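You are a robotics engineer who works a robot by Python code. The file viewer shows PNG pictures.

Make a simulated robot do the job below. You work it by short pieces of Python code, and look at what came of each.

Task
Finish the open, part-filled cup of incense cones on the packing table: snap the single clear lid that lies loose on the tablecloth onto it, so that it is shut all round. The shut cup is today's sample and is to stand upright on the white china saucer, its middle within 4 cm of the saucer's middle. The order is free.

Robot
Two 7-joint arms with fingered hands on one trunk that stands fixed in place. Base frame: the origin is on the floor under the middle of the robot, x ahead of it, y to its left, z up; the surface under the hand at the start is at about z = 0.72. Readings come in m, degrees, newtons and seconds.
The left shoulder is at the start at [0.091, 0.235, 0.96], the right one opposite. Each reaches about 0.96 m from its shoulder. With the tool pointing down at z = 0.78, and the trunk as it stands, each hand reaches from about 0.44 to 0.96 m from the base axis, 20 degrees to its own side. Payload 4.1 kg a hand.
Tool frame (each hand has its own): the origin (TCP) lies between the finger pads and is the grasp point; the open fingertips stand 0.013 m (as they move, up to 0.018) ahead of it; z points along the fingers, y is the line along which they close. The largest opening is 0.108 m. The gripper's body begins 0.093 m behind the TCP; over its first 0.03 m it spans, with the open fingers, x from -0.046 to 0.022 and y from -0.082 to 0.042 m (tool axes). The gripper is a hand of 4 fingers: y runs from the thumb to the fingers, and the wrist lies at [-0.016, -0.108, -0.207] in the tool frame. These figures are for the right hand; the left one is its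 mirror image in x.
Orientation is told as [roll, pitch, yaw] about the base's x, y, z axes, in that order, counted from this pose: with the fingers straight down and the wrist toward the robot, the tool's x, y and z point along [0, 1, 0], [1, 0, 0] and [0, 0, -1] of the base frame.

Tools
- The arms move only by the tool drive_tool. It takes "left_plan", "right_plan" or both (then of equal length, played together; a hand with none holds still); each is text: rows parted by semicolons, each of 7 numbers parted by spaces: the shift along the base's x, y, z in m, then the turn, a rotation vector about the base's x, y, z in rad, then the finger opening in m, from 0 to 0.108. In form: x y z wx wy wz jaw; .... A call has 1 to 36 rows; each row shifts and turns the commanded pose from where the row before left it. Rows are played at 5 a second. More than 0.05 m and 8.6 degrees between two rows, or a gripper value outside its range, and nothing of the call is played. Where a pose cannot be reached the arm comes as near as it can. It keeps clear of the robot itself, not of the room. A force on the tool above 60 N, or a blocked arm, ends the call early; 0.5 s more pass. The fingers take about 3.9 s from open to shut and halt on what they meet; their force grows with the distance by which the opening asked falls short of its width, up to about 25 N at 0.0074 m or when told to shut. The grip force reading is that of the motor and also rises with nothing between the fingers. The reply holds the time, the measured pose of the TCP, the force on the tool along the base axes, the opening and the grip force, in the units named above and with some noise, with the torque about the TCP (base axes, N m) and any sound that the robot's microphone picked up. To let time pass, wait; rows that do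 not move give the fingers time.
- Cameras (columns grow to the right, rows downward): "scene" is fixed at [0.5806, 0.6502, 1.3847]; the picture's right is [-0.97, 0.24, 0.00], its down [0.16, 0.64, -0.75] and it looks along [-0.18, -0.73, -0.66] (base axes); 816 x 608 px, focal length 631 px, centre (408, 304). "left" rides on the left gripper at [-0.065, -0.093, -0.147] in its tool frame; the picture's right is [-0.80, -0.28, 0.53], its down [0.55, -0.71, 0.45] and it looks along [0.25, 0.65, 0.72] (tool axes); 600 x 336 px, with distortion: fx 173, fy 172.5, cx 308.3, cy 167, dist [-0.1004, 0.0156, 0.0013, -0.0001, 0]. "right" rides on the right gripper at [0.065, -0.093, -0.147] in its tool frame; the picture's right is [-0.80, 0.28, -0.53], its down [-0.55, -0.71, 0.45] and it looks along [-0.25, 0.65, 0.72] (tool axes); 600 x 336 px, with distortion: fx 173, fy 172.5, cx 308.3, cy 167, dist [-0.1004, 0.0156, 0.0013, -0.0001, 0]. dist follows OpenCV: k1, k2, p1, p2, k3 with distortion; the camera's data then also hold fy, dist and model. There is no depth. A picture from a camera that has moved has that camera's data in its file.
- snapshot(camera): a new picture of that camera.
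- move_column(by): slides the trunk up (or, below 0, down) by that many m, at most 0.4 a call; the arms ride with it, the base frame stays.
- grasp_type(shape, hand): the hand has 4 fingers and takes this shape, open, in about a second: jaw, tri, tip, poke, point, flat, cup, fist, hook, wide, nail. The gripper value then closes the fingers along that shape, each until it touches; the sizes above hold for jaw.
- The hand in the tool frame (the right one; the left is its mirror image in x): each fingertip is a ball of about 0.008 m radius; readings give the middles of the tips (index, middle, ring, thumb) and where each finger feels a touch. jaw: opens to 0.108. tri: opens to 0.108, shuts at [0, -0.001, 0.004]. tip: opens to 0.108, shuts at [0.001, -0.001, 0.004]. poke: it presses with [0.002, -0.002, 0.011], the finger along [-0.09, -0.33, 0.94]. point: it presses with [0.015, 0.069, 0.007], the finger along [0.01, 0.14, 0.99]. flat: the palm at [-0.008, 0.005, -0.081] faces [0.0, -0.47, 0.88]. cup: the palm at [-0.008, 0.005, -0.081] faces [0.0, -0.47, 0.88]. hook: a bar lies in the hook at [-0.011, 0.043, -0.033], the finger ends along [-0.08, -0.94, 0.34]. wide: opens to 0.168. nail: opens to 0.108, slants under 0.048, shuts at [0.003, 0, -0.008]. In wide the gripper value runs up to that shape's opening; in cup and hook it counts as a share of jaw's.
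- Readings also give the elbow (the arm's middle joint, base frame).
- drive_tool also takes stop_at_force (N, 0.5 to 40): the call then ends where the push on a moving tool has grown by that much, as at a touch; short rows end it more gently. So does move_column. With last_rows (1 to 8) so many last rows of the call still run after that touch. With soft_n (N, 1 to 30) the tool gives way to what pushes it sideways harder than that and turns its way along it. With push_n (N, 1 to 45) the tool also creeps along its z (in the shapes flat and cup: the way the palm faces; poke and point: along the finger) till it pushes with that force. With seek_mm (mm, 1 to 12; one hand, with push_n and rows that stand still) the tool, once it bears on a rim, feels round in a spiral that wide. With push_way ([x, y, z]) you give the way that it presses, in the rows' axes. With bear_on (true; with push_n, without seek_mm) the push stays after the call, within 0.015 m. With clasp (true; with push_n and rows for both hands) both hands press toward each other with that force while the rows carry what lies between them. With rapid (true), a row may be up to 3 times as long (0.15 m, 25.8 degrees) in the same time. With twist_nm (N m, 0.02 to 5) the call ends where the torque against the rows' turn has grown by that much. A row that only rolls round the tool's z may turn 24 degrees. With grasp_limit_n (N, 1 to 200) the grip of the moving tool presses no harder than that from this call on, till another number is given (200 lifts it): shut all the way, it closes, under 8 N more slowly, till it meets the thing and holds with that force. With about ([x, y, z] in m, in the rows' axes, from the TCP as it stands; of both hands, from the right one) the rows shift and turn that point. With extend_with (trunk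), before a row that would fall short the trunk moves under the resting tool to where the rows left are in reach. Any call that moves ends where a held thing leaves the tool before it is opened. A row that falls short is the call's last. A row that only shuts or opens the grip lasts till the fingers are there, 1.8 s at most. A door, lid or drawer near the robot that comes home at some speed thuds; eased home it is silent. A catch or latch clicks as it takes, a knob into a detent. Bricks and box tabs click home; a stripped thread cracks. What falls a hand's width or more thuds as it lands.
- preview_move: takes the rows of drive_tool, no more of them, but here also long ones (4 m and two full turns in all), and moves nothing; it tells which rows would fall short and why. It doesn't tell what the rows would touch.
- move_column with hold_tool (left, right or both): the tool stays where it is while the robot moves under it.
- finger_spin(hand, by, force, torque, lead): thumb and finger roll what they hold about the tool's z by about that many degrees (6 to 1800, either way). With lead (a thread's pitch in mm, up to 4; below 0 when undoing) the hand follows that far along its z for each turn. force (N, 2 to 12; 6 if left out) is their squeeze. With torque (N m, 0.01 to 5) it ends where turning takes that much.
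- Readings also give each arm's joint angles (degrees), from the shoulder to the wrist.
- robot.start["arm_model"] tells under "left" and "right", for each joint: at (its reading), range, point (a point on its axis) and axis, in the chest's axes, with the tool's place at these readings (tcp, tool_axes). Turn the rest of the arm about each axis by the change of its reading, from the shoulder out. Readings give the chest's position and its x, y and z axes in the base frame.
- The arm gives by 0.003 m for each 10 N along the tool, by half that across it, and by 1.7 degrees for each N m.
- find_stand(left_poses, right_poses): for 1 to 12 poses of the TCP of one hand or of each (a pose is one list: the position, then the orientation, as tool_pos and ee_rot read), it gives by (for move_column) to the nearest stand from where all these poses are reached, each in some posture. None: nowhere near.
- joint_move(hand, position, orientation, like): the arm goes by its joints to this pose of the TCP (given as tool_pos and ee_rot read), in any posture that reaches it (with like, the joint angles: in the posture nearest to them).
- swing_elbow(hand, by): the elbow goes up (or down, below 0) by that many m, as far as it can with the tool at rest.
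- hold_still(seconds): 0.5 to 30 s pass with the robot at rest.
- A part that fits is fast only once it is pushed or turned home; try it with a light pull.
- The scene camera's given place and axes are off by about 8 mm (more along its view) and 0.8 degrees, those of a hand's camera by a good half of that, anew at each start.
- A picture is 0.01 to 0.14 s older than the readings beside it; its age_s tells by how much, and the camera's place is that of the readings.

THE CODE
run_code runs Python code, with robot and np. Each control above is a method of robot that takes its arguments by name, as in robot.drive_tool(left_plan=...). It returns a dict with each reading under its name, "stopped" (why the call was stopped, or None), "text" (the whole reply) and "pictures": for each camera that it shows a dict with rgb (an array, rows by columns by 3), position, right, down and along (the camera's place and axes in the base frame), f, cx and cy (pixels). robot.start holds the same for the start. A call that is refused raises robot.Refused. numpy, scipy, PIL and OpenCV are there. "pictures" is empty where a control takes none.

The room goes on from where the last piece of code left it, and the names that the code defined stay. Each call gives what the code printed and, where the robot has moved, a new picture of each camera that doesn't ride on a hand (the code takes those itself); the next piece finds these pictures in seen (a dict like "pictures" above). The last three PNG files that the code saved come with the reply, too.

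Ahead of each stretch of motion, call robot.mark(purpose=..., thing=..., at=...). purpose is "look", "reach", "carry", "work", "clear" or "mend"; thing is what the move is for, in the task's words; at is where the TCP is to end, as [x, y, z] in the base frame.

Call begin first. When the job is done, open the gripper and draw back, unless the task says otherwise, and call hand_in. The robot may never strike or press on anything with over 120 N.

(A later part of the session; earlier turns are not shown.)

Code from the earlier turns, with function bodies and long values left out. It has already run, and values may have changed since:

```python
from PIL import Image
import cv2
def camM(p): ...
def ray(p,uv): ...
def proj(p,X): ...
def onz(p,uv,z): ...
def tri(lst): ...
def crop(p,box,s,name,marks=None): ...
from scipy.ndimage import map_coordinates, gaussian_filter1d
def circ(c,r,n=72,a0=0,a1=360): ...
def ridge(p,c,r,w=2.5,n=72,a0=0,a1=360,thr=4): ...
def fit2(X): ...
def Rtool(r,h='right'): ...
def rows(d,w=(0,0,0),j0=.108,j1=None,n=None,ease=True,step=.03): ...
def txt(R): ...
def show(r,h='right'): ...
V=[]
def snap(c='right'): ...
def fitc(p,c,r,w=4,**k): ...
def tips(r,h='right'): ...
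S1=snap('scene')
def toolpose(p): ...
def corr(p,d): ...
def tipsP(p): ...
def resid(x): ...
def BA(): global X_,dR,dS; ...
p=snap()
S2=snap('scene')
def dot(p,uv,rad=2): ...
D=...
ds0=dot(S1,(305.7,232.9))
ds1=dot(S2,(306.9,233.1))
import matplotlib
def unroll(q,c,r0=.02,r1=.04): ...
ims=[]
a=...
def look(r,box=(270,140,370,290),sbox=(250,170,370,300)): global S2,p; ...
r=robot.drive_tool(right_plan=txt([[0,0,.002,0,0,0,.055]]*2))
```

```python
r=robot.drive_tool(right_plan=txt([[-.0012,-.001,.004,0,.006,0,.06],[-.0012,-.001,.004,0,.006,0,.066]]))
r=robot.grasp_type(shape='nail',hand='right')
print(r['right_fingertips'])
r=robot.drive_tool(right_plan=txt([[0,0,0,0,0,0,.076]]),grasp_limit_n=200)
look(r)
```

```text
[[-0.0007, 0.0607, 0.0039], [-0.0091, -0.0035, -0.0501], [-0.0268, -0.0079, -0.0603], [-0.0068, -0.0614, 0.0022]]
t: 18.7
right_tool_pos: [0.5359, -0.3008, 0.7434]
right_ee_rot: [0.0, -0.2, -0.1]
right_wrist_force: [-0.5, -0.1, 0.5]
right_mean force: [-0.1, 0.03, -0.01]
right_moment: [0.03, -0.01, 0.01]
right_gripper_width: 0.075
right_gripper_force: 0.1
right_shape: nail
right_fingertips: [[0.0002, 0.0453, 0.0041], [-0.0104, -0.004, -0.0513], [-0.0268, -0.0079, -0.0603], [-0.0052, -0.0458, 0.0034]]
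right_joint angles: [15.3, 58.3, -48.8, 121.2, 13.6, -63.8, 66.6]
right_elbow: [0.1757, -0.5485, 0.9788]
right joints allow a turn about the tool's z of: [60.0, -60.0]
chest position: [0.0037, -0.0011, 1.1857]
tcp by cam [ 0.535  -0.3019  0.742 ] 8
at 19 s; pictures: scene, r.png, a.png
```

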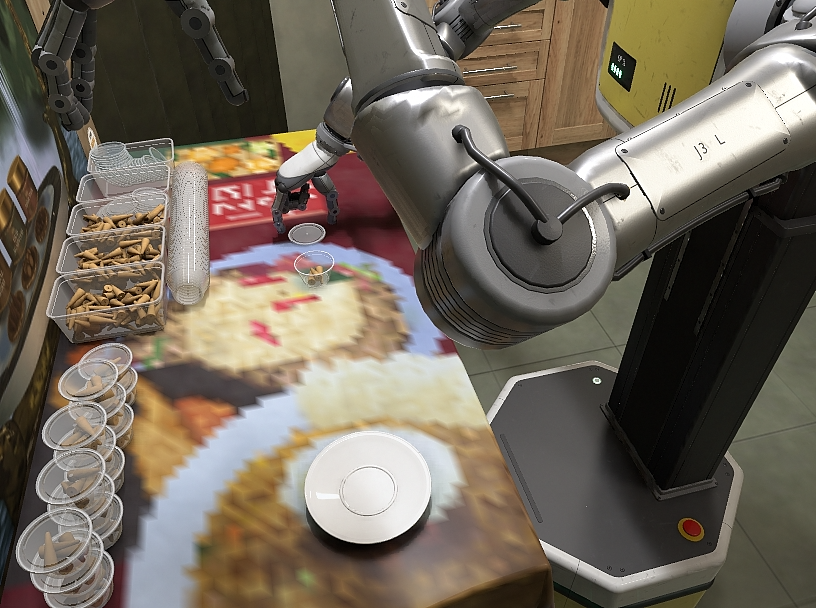

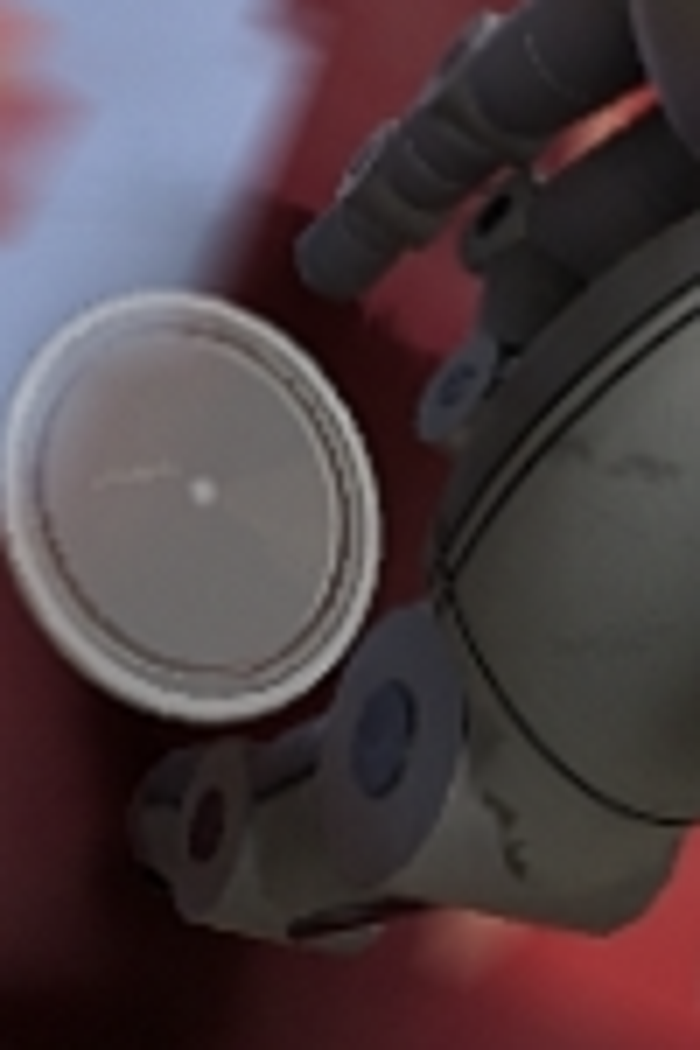

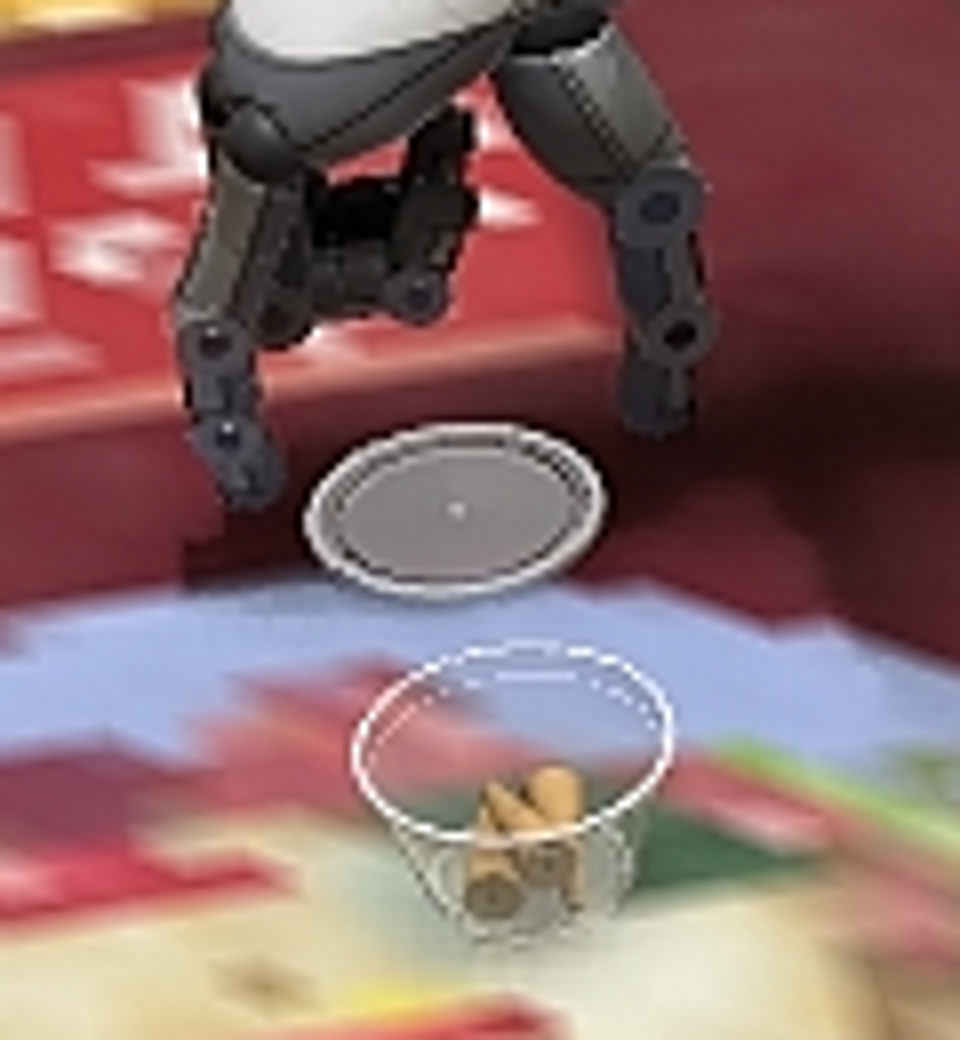

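```python
ds=dot(S2,(306.7,233.2));print(ds-ds0)
L=tri([(corr(p,dR),dot(p,(298.5,209.7))),(corr(S2,dS),ds)]);print(L)
Ls=onz(corr(S2,dS),ds,.7257)[0];print(Ls,onz(corr(S2,dS),ds0,.7257))
def tcp(p): return (toolpose(p)[0]+np.array(p['r']['right_tool_pos']))/2
cur=toolpose(p)[0]
Lh=onz(corr(p,dR),dot(p,(298.5,209.7)),.7252)[0];print(Lh)
print(np.array([np.array(v['r']['right_tool_pos'])-toolpose(v)[0] for v in V[3:]]))
d=(L[0]+Ls)[:2]/2+[0,.002]-(cur+np.array(r['right_tool_pos'])-[0,.001,0])[:2]/2;print(d)
Rw=[[d[0],d[1],-.005,0,0,0,.076]]+[[0,0,-.0015,0,0,0,.076]]*6
r=robot.drive_tool(right_plan=txt(Rw),stop_at_force=7)
look(r)
```

```text
[1.0427 0.2203]
(array([ 0.5363, -0.2993,  0.725 ]), [np.float64(0.00105674963382435), np.float64(0.001056749633824258)])
[ 0.5371 -0.2996  0.7257] [[ 0.5389 -0.3008  0.7257]]
[ 0.5352 -0.2986  0.7252]
[[-0.0011  0.0013 -0.0012]
 [ 0.0004  0.0002  0.0014]
 [ 0.0009  0.0012 -0.0004]
 [ 0.0005  0.0006  0.0011]
 [-0.0005  0.0012  0.0021]
 [ 0.0009  0.0011  0.0014]]
[0.0013 0.0044]
t: 20.3
right_tool_pos: [0.538, -0.2969, 0.7321]
right_ee_rot: [0.0, -0.2, -0.1]
right_wrist_force: [0.2, 0.2, 4.2]
right_moment: [0.02, 0.07, -0.01]
right_gripper_width: 0.0751
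right_gripper_force: 0.0
right_shape: nail
right_fingertips: [[0.0002, 0.0453, 0.0041], [-0.0104, -0.004, -0.0513], [-0.0268, -0.0079, -0.0603], [-0.0051, -0.0463, 0.0013]]
right_touch: [[0.0039, 0.0505, 0.0118], -, -, [-0.0025, -0.0525, 0.0122]]
right_joint angles: [15.1, 56.7, -49.4, 119.5, 12.3, -63.2, 66.5]
right_elbow: [0.1752, -0.5412, 0.97]
right joints allow a turn about the tool's z of: [70.0, -60.0]
chest position: [0.0035, -0.001, 1.1858]
tcp by cam [ 0.5375 -0.2978  0.7308] 9
at 20 s; pictures: scene, r.png, a.png
```

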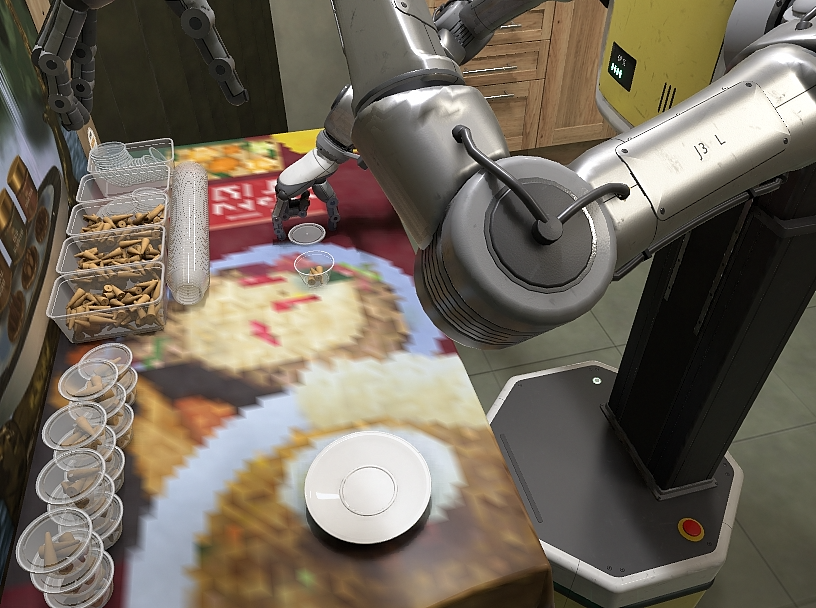

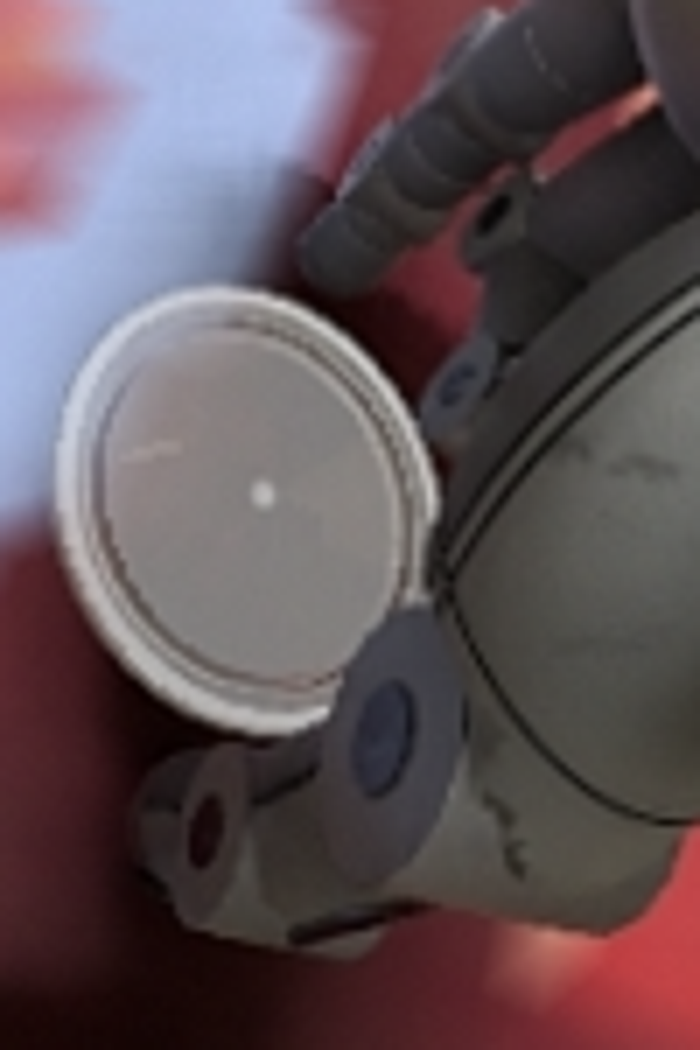

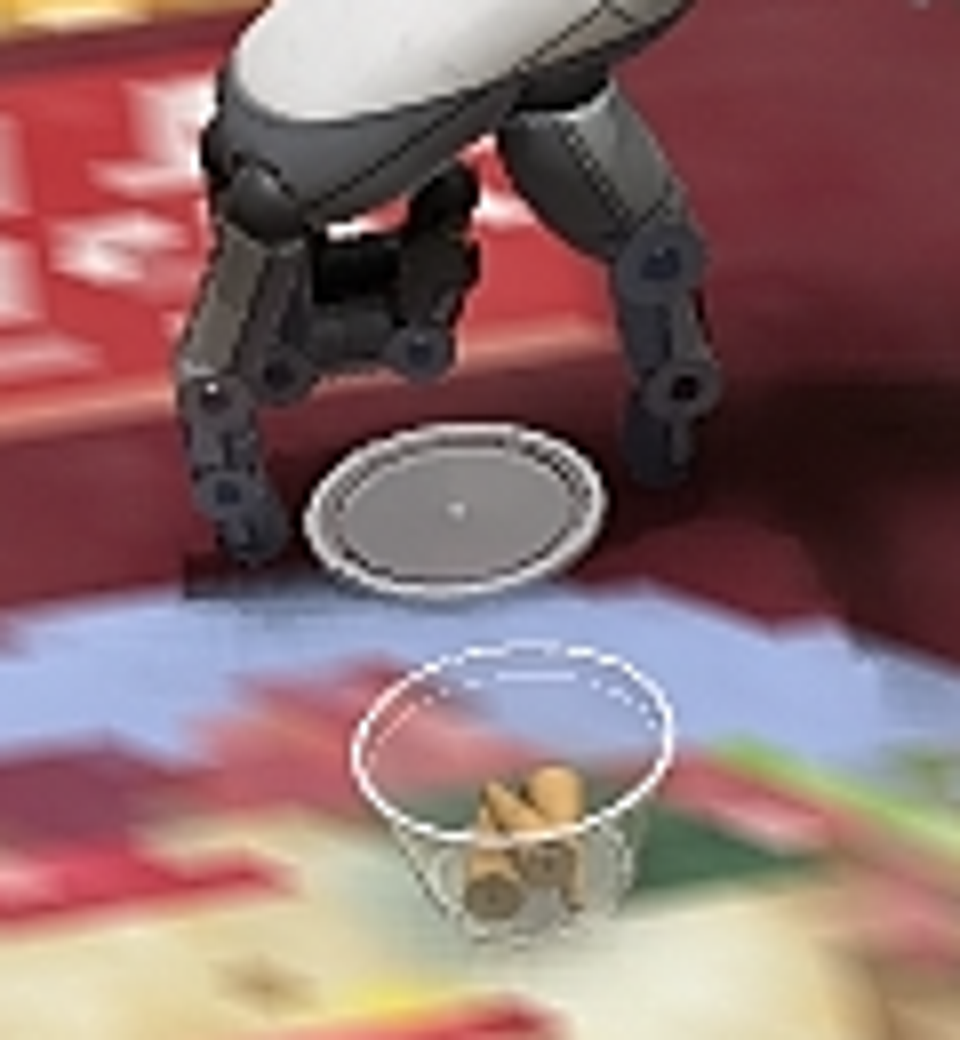

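```python
def brief(r):
    print({k[6:]:r.get(k) for k in ['right_tool_pos','right_mean force','right_moment','right_gripper_width','right_gripper_force']},r['stopped'])
    print('  ',[l for l in r['text'].split('\n') if l.startswith(('right_fingertips','right_touch','sound'))])
r=robot.drive_tool(right_plan=txt([[-.0005,0,0,0,0,0,.07],[-.0005,0,0,0,0,0,.066],[0,0,0,0,0,0,.0625],[0,0,0,0,0,0,.0625]]))
look(r)
print(dot(S2,(306.7,233.2))-ds0)
```

```text
t: 21.9
right_tool_pos: [0.5376, -0.2967, 0.7326]
right_ee_rot: [0.1, -0.3, 0.0]
right_wrist_force: [0.7, -0.3, 4.5]
right_mean force: [0.77, 0.04, 5.6]
right_moment: [-0.04, -0.01, 0.0]
right_gripper_width: 0.0701
right_gripper_force: 5.3
right_shape: nail
right_fingertips: [[0.0002, 0.0355, 0.0035], [-0.0098, -0.0041, -0.0546], [-0.0264, -0.0067, -0.0646], [-0.003, -0.033, 0.0005]]
right_touch: [[0.0017, 0.0358, 0.0111], -, -, [-0.0028, -0.0341, 0.0082]]
right_joint angles: [15.0, 56.8, -49.3, 119.6, 12.2, -63.2, 66.5]
right_elbow: [0.1752, -0.5412, 0.97]
right joints allow a turn about the tool's z of: [70.0, -60.0]
chest position: [0.0033, -0.0008, 1.1858]
tcp by cam [ 0.5361 -0.2981  0.7325] 10
[2.2725 0.1376]
at 22 s; pictures: scene, r.png, a.png
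```

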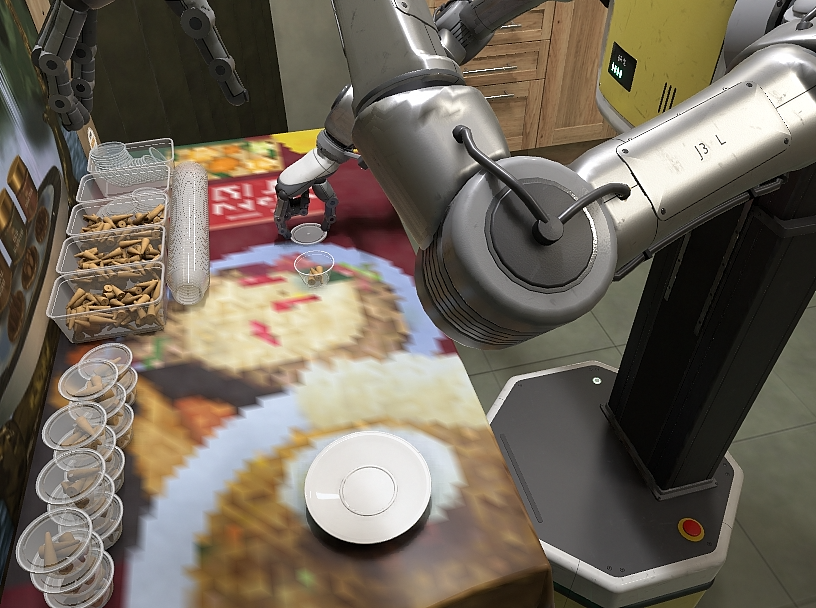

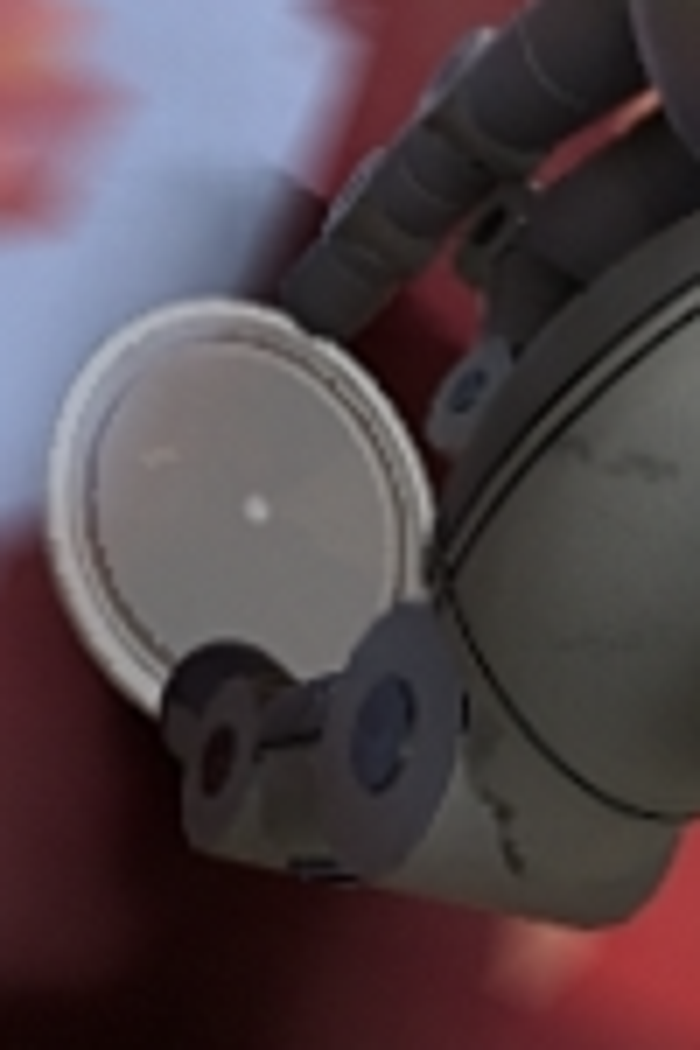

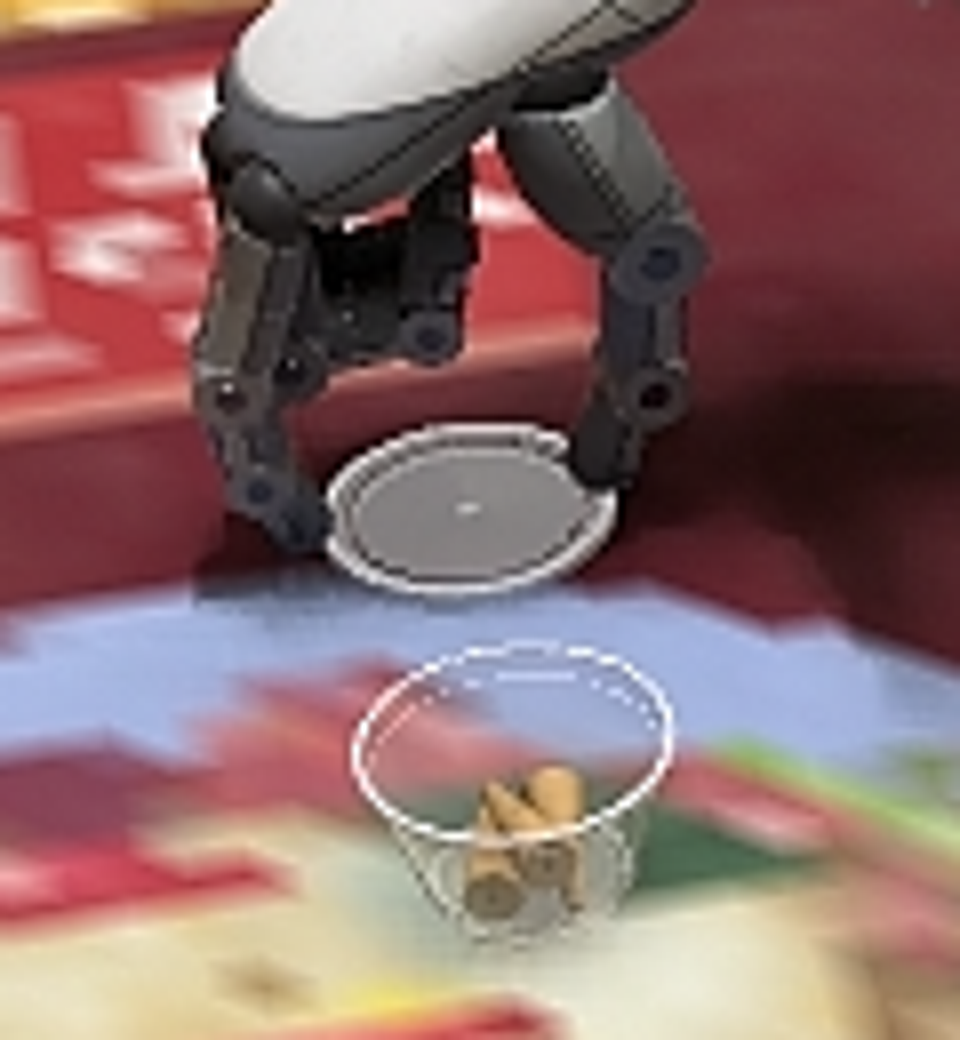

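```python
robot.mark(purpose='carry',thing='clear lid',at=[0.538,-0.169,0.768])
r=robot.drive_tool(right_plan=txt([[0,0,.001,0,0,0,.0625]]*3+[[0,0,.002,0,0,0,.0625]]*3),grasp_limit_n=5)
look(r)
print(dot(S2,(308,230))-ds0)
```

```text
t: 23.5
right_tool_pos: [0.5359, -0.2982, 0.74]
right_ee_rot: [0.1, -0.3, 0.0]
right_wrist_force: [-0.2, 0.3, -0.5]
right_moment: [0.01, 0.0, -0.03]
right_gripper_width: 0.0671
right_gripper_force: 0.1
right_shape: nail
right_fingertips: [[-0.0005, 0.0391, 0.0014], [-0.01, -0.0047, -0.0529], [-0.0272, -0.0075, -0.0619], [-0.004, -0.0381, -0.0006]]
right_joint angles: [15.2, 57.3, -49.0, 120.8, 12.9, -64.1, 66.5]
right_elbow: [0.1759, -0.5437, 0.9735]
right joints allow a turn about the tool's z of: [100.0, -60.0]
chest position: [0.0037, -0.0011, 1.1857]
stopped in row 6 (right hand): the held thing left the tool; the commanded pose is now the measured one
tcp by cam [ 0.5358 -0.298   0.738 ] 11
[ 3.2332 -2.1019]
at 24 s; pictures: scene, r.png, a.png
```

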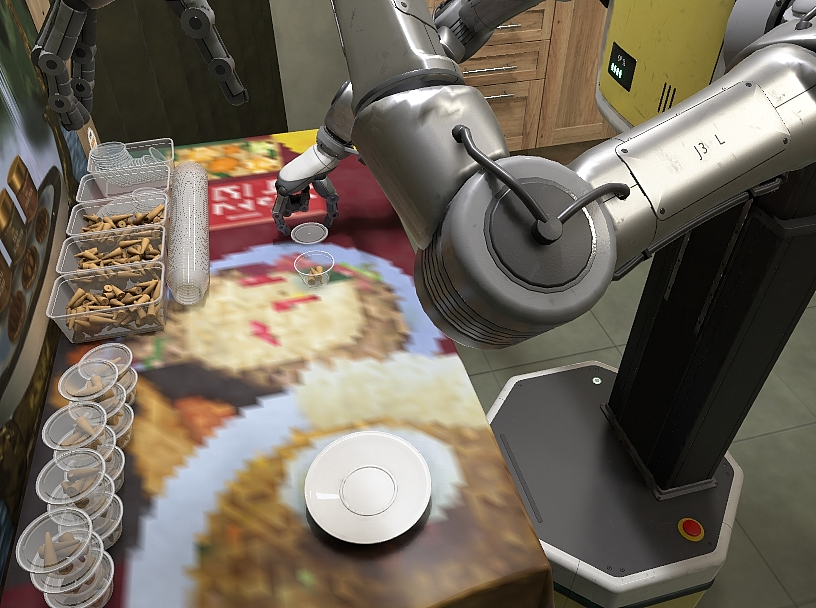

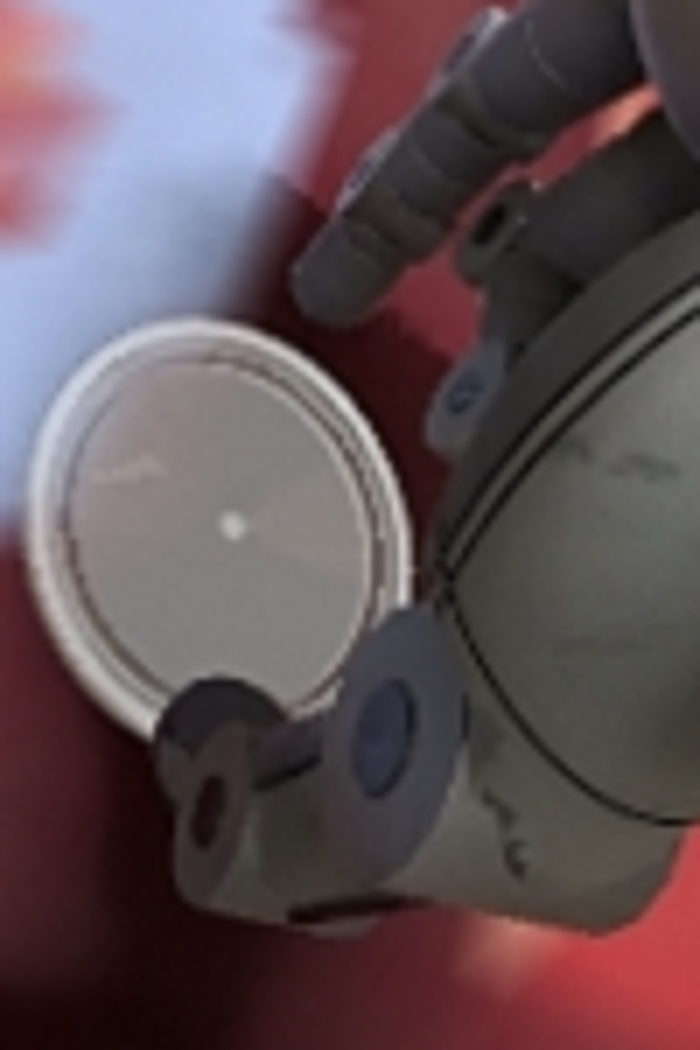

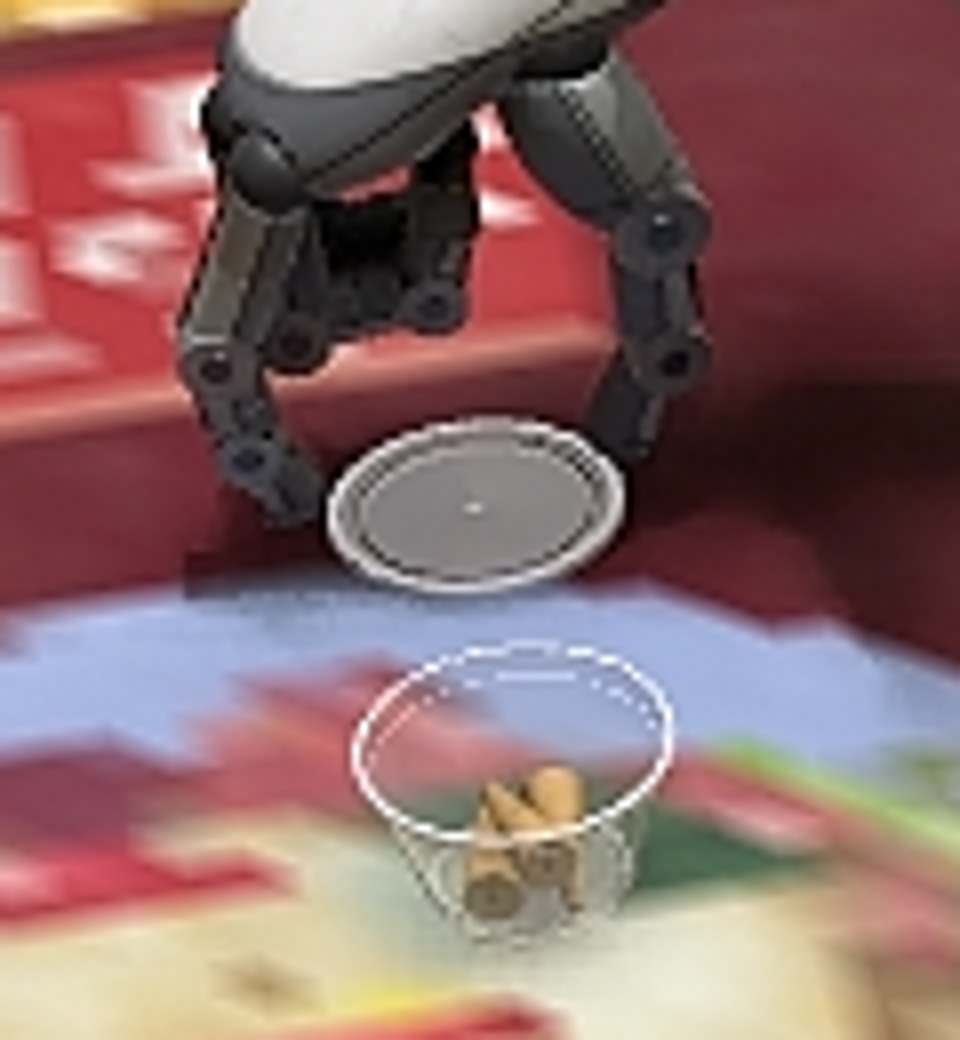

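```python
ds=dot(S2,(308.7,232.8));print(ds-ds0)
dh=dot(p,(302.7,214.5))
print(tri([(corr(p,dR),dh),(corr(S2,dS),ds)]), onz(corr(S2,dS),ds,.7257))
# lid in tool frame from the hand camera alone (noise-free mount), given height
def intool(p,uv,ztool):
    t,R=toolpose(p);q=corr(p,dR);o=R.T@(q['position']-t);d=ray(q,uv)@R
    return o+d*((ztool-o[2])/d[:,2])[:,None]
for zt in(.013,.014,.015): print(intool(p,dh,zt))
print('grip',[intool(V[10],dot(V[10],(306.1,212.3)),zt) for zt in(.007,.008)])
print('pre',[intool(V[9],dot(V[9],(307,210)),zt) for zt in(.007,.008)])
print('tri',[intool(V[6],dot(V[6],(303,211)),zt) for zt in(.009,.010)])
a=np.mean([snap('scene')['rgb'].astype(float) for i in range(6)],0)
Image.fromarray(np.clip(255*(a/255)**.55,0,255).astype(np.uint8)).crop((268,200,348,255)).resize((1120,770),Image.BICUBIC).save('a.png')
```

```text
[ 3.1543 -0.0359]
(array([ 0.5327, -0.3006,  0.7243]), [np.float64(0.0007544859194135798), np.float64(0.0007544859194133619)]) [[ 0.5333 -0.2995  0.7257]]
[[-0.0018 -0.0043  0.013 ]]
[[-0.0022 -0.0038  0.014 ]]
[[-0.0026 -0.0033  0.015 ]]
grip [array([[-0.0019, -0.0032,  0.007 ]]), array([[-0.0023, -0.0026,  0.008 ]])]
pre [array([[-0.0021, -0.0005,  0.007 ]]), array([[-0.0026,  0.0001,  0.008 ]])]
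tri [array([[ 0.0008, -0.0028,  0.009 ]]), array([[ 0.0004, -0.0022,  0.01  ]])]
at 24 s; pictures: a.png
```

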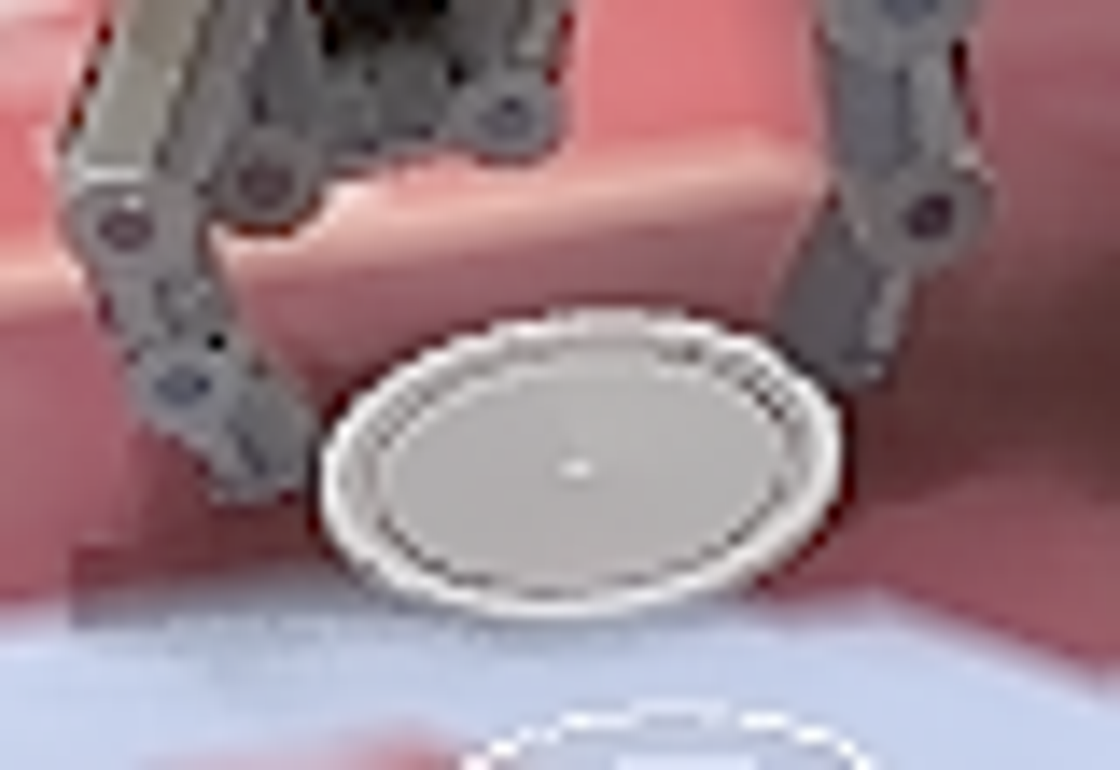

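```python
robot.mark(purpose='mend',thing='clear lid',at=[0.533,-0.298,0.731])
r=robot.drive_tool(right_plan=txt([[-.0028,0,-.001,0,0,0,.059]]))
brief(r)
r=robot.drive_tool(right_plan=txt([[0,0,-.002,0,0,0,.059]]*2+[[0,0,-.001,0,0,0,.059]]*7),stop_at_force=4)
look(r)
ds=dot(S2,(308.7,232.8));print(ds-ds0)
```

```text
{'tool_pos': [0.5326, -0.2974, 0.738], 'mean force': None, 'moment': [0.0, 0.0, 0.02], 'gripper_width': 0.0644, 'gripper_force': 3.4} None
   ['right_fingertips: [[-0.0001, 0.037, 0.0008], [-0.0105, -0.0032, -0.0514], [-0.027, -0.0079, -0.0599], [-0.0028, -0.0367, -0.0011]]']
t: 26.2
right_tool_pos: [0.533, -0.2977, 0.7282]
right_ee_rot: [0.0, -0.3, 0.0]
right_wrist_force: [0.1, -0.5, 1.3]
right_moment: [0.01, 0.0, 0.03]
right_gripper_width: 0.0586
right_gripper_force: 0.0
right_shape: nail
right_fingertips: [[-0.0007, 0.0368, -0.0017], [-0.0094, -0.0034, -0.0513], [-0.0265, -0.0074, -0.06], [-0.0031, -0.037, -0.0042]]
right_joint angles: [14.2, 56.6, -49.2, 119.7, 11.6, -63.1, 66.5]
right_elbow: [0.1733, -0.542, 0.9689]
right joints allow a turn about the tool's z of: [70.0, -60.0]
chest position: [0.0037, -0.0011, 1.1857]
tcp by cam [ 0.5329 -0.2973  0.7274] 12
[ 3.1651 -0.0396]
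at 26 s; pictures: scene, r.png, a.png
```

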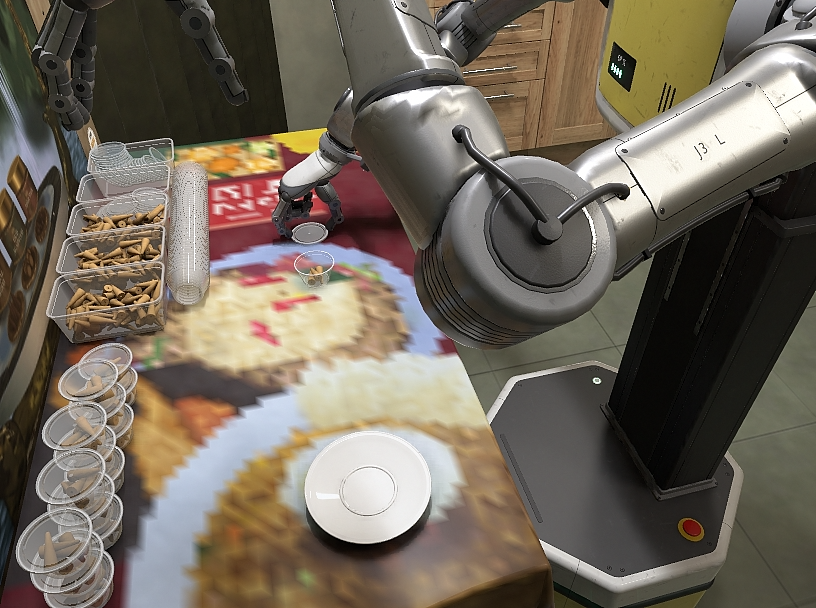

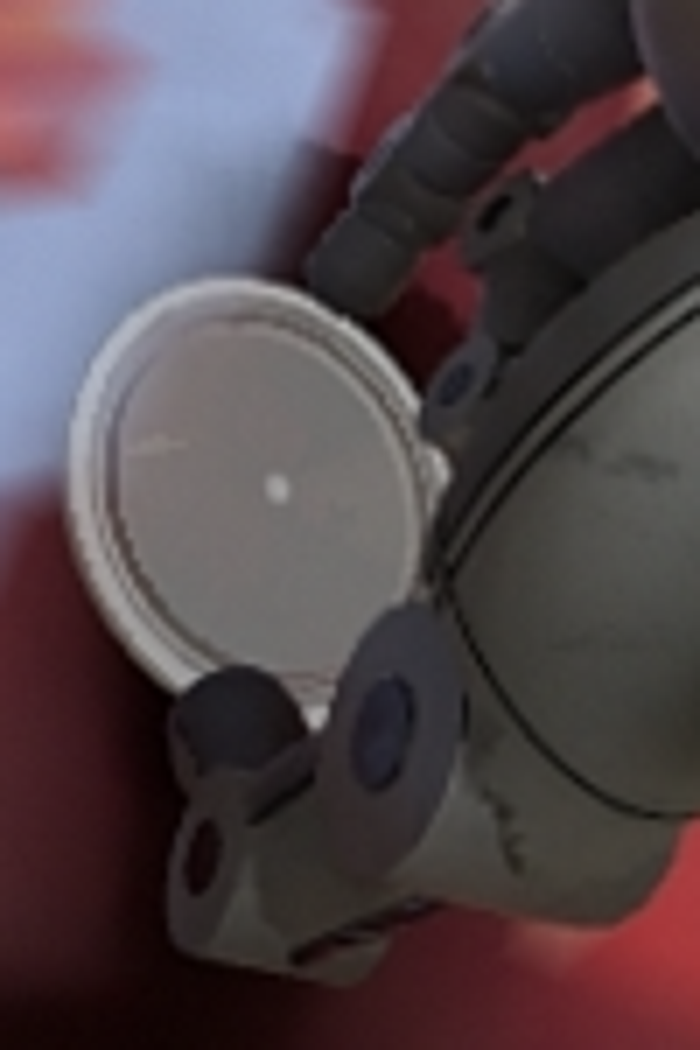

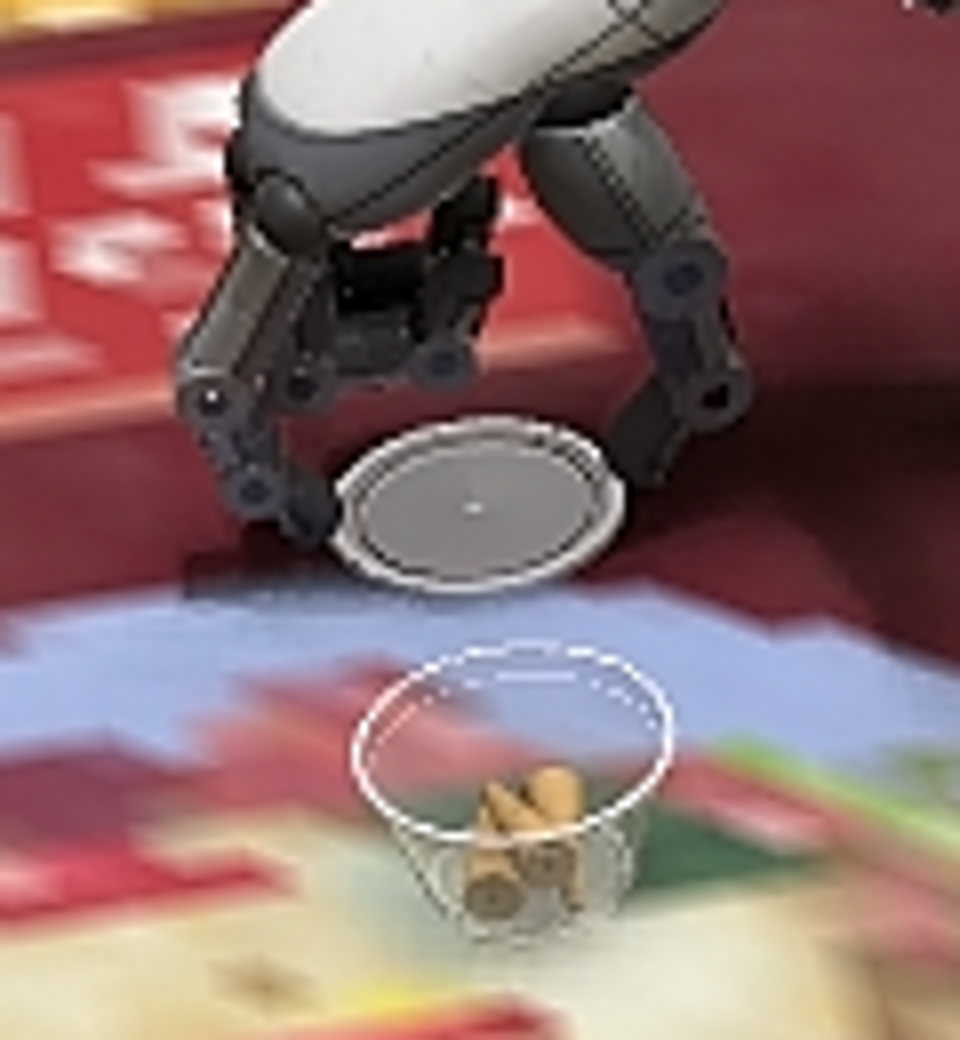

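```python
r=robot.drive_tool(right_plan=txt([[0,0,-.0007,0,0,0,.059]]*6),stop_at_force=3.5)
look(r)
ds=dot(S2,(308.7,232.8));print(ds-ds0)
print([intool(p,dot(p,(309.5,208.5)),zt) for zt in(.002,.003)])
```

```text
t: 27.8
right_tool_pos: [0.5323, -0.2986, 0.7281]
right_ee_rot: [0.0, -0.3, 0.0]
right_wrist_force: [0.4, 0.0, 2.3]
right_moment: [0.01, 0.05, 0.04]
right_gripper_width: 0.0587
right_gripper_force: 0.0
right_shape: nail
right_fingertips: [[-0.0008, 0.0374, -0.0018], [-0.0094, -0.0034, -0.0513], [-0.0265, -0.0074, -0.06], [-0.003, -0.038, -0.0035]]
right_touch: [[-0.0004, 0.0326, 0.0024], -, -, [-0.0004, -0.0362, 0.0054]]
right_joint angles: [14.2, 56.5, -49.2, 119.5, 11.6, -63.0, 66.4]
right_elbow: [0.1733, -0.542, 0.9689]
right joints allow a turn about the tool's z of: [70.0, -60.0]
chest position: [0.0035, -0.0009, 1.1857]
stopped in row 5 (right hand): the force on the tool changed by as much as was asked; the commanded pose now lies on the row's line, as far along as the tool got
tcp by cam [ 0.5334 -0.2979  0.7273] 13
[ 3.5567 -0.3135]
[array([[-0.0023, -0.0011,  0.002 ]]), array([[-0.0028, -0.0005,  0.003 ]])]
at 28 s; pictures: scene, r.png, a.png
```

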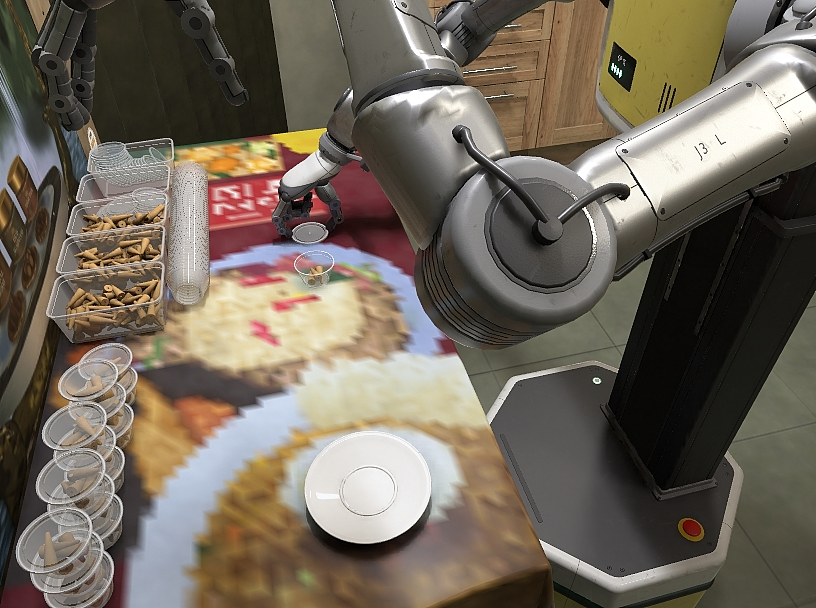

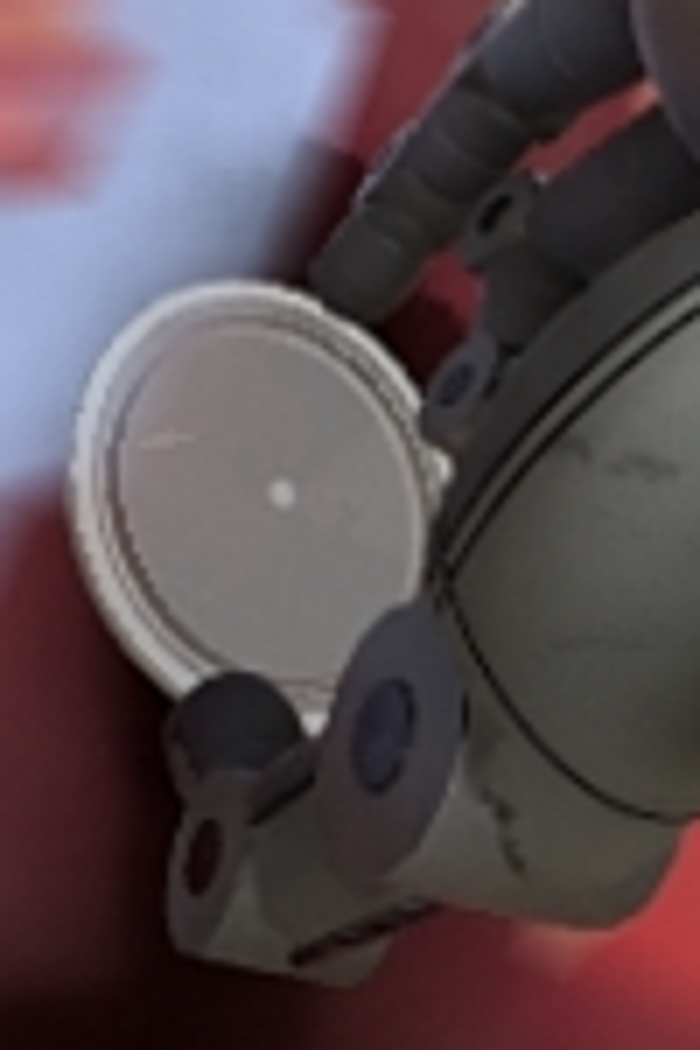

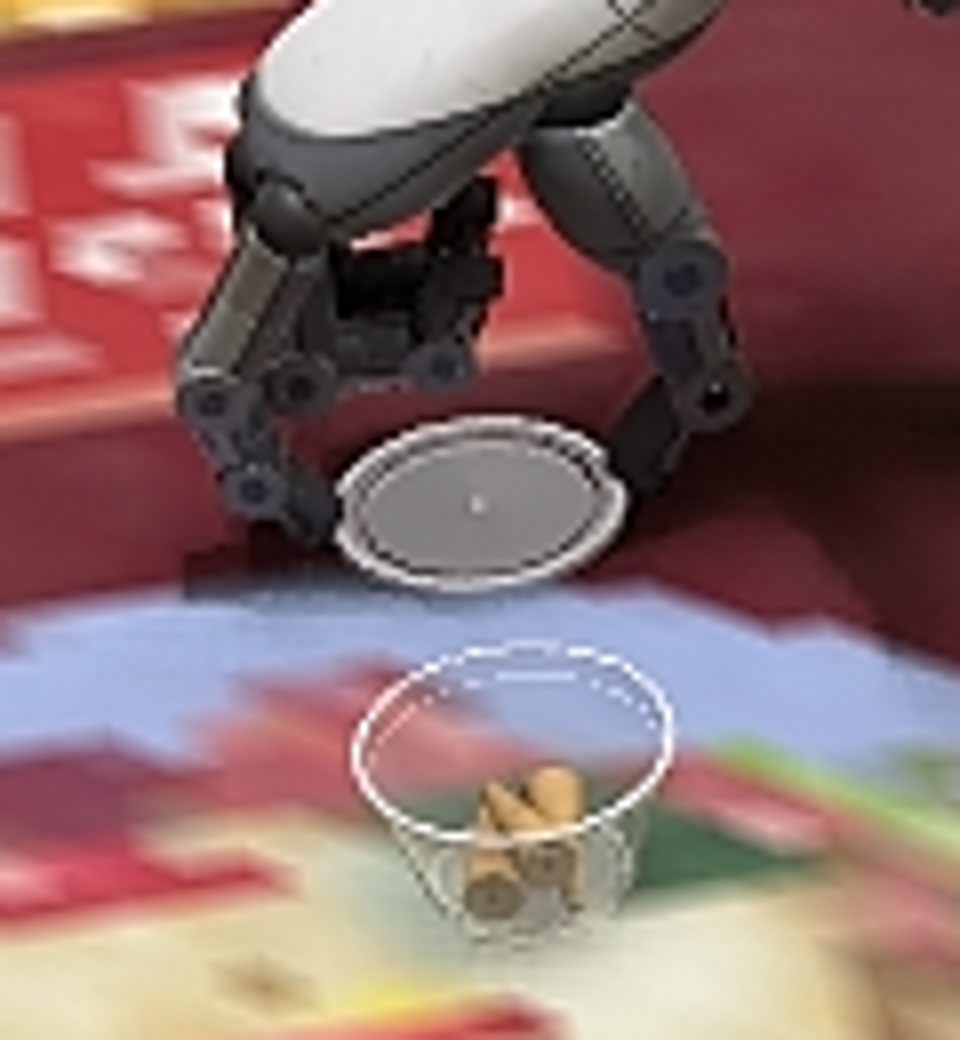

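```python
r=robot.drive_tool(right_plan=txt([[0,0,0,0,0,0,0]]*2),grasp_limit_n=5,push_n=3)
look(r)
ds=dot(S2,(309,232.5));print(ds-ds0)
print([intool(p,dot(p,(309.5,209.5)),zt) for zt in(.002,.003)])
```

```text
t: 29.1
right_tool_pos: [0.5332, -0.297, 0.7287]
right_ee_rot: [0.0, -0.3, -0.1]
right_wrist_force: [-0.4, -0.6, 4.5]
right_mean force: [-0.16, -0.42, 3.42]
right_moment: [-0.01, 0.01, -0.02]
right_gripper_width: 0.0577
right_gripper_force: 4.9
right_shape: nail
right_fingertips: [[0.0003, 0.0346, -0.0015], [-0.01, -0.0039, -0.0577], [-0.0267, -0.0066, -0.0654], [-0.0031, -0.0347, -0.0034]]
right_touch: [[-0.0006, 0.0326, 0.0052], -, -, [-0.0038, -0.0332, 0.0045]]
right_joint angles: [14.2, 56.6, -49.2, 119.6, 11.6, -63.0, 66.4]
right_elbow: [0.1733, -0.542, 0.9689]
right joints allow a turn about the tool's z of: [70.0, -60.0]
chest position: [0.0032, -0.0009, 1.1858]
tcp by cam [ 0.5333 -0.2985  0.7278] 14
[ 3.6705 -0.397 ]
[array([[-0.0018, -0.002 ,  0.002 ]]), array([[-0.0023, -0.0014,  0.003 ]])]
at 29 s; pictures: scene, r.png, a.png
```

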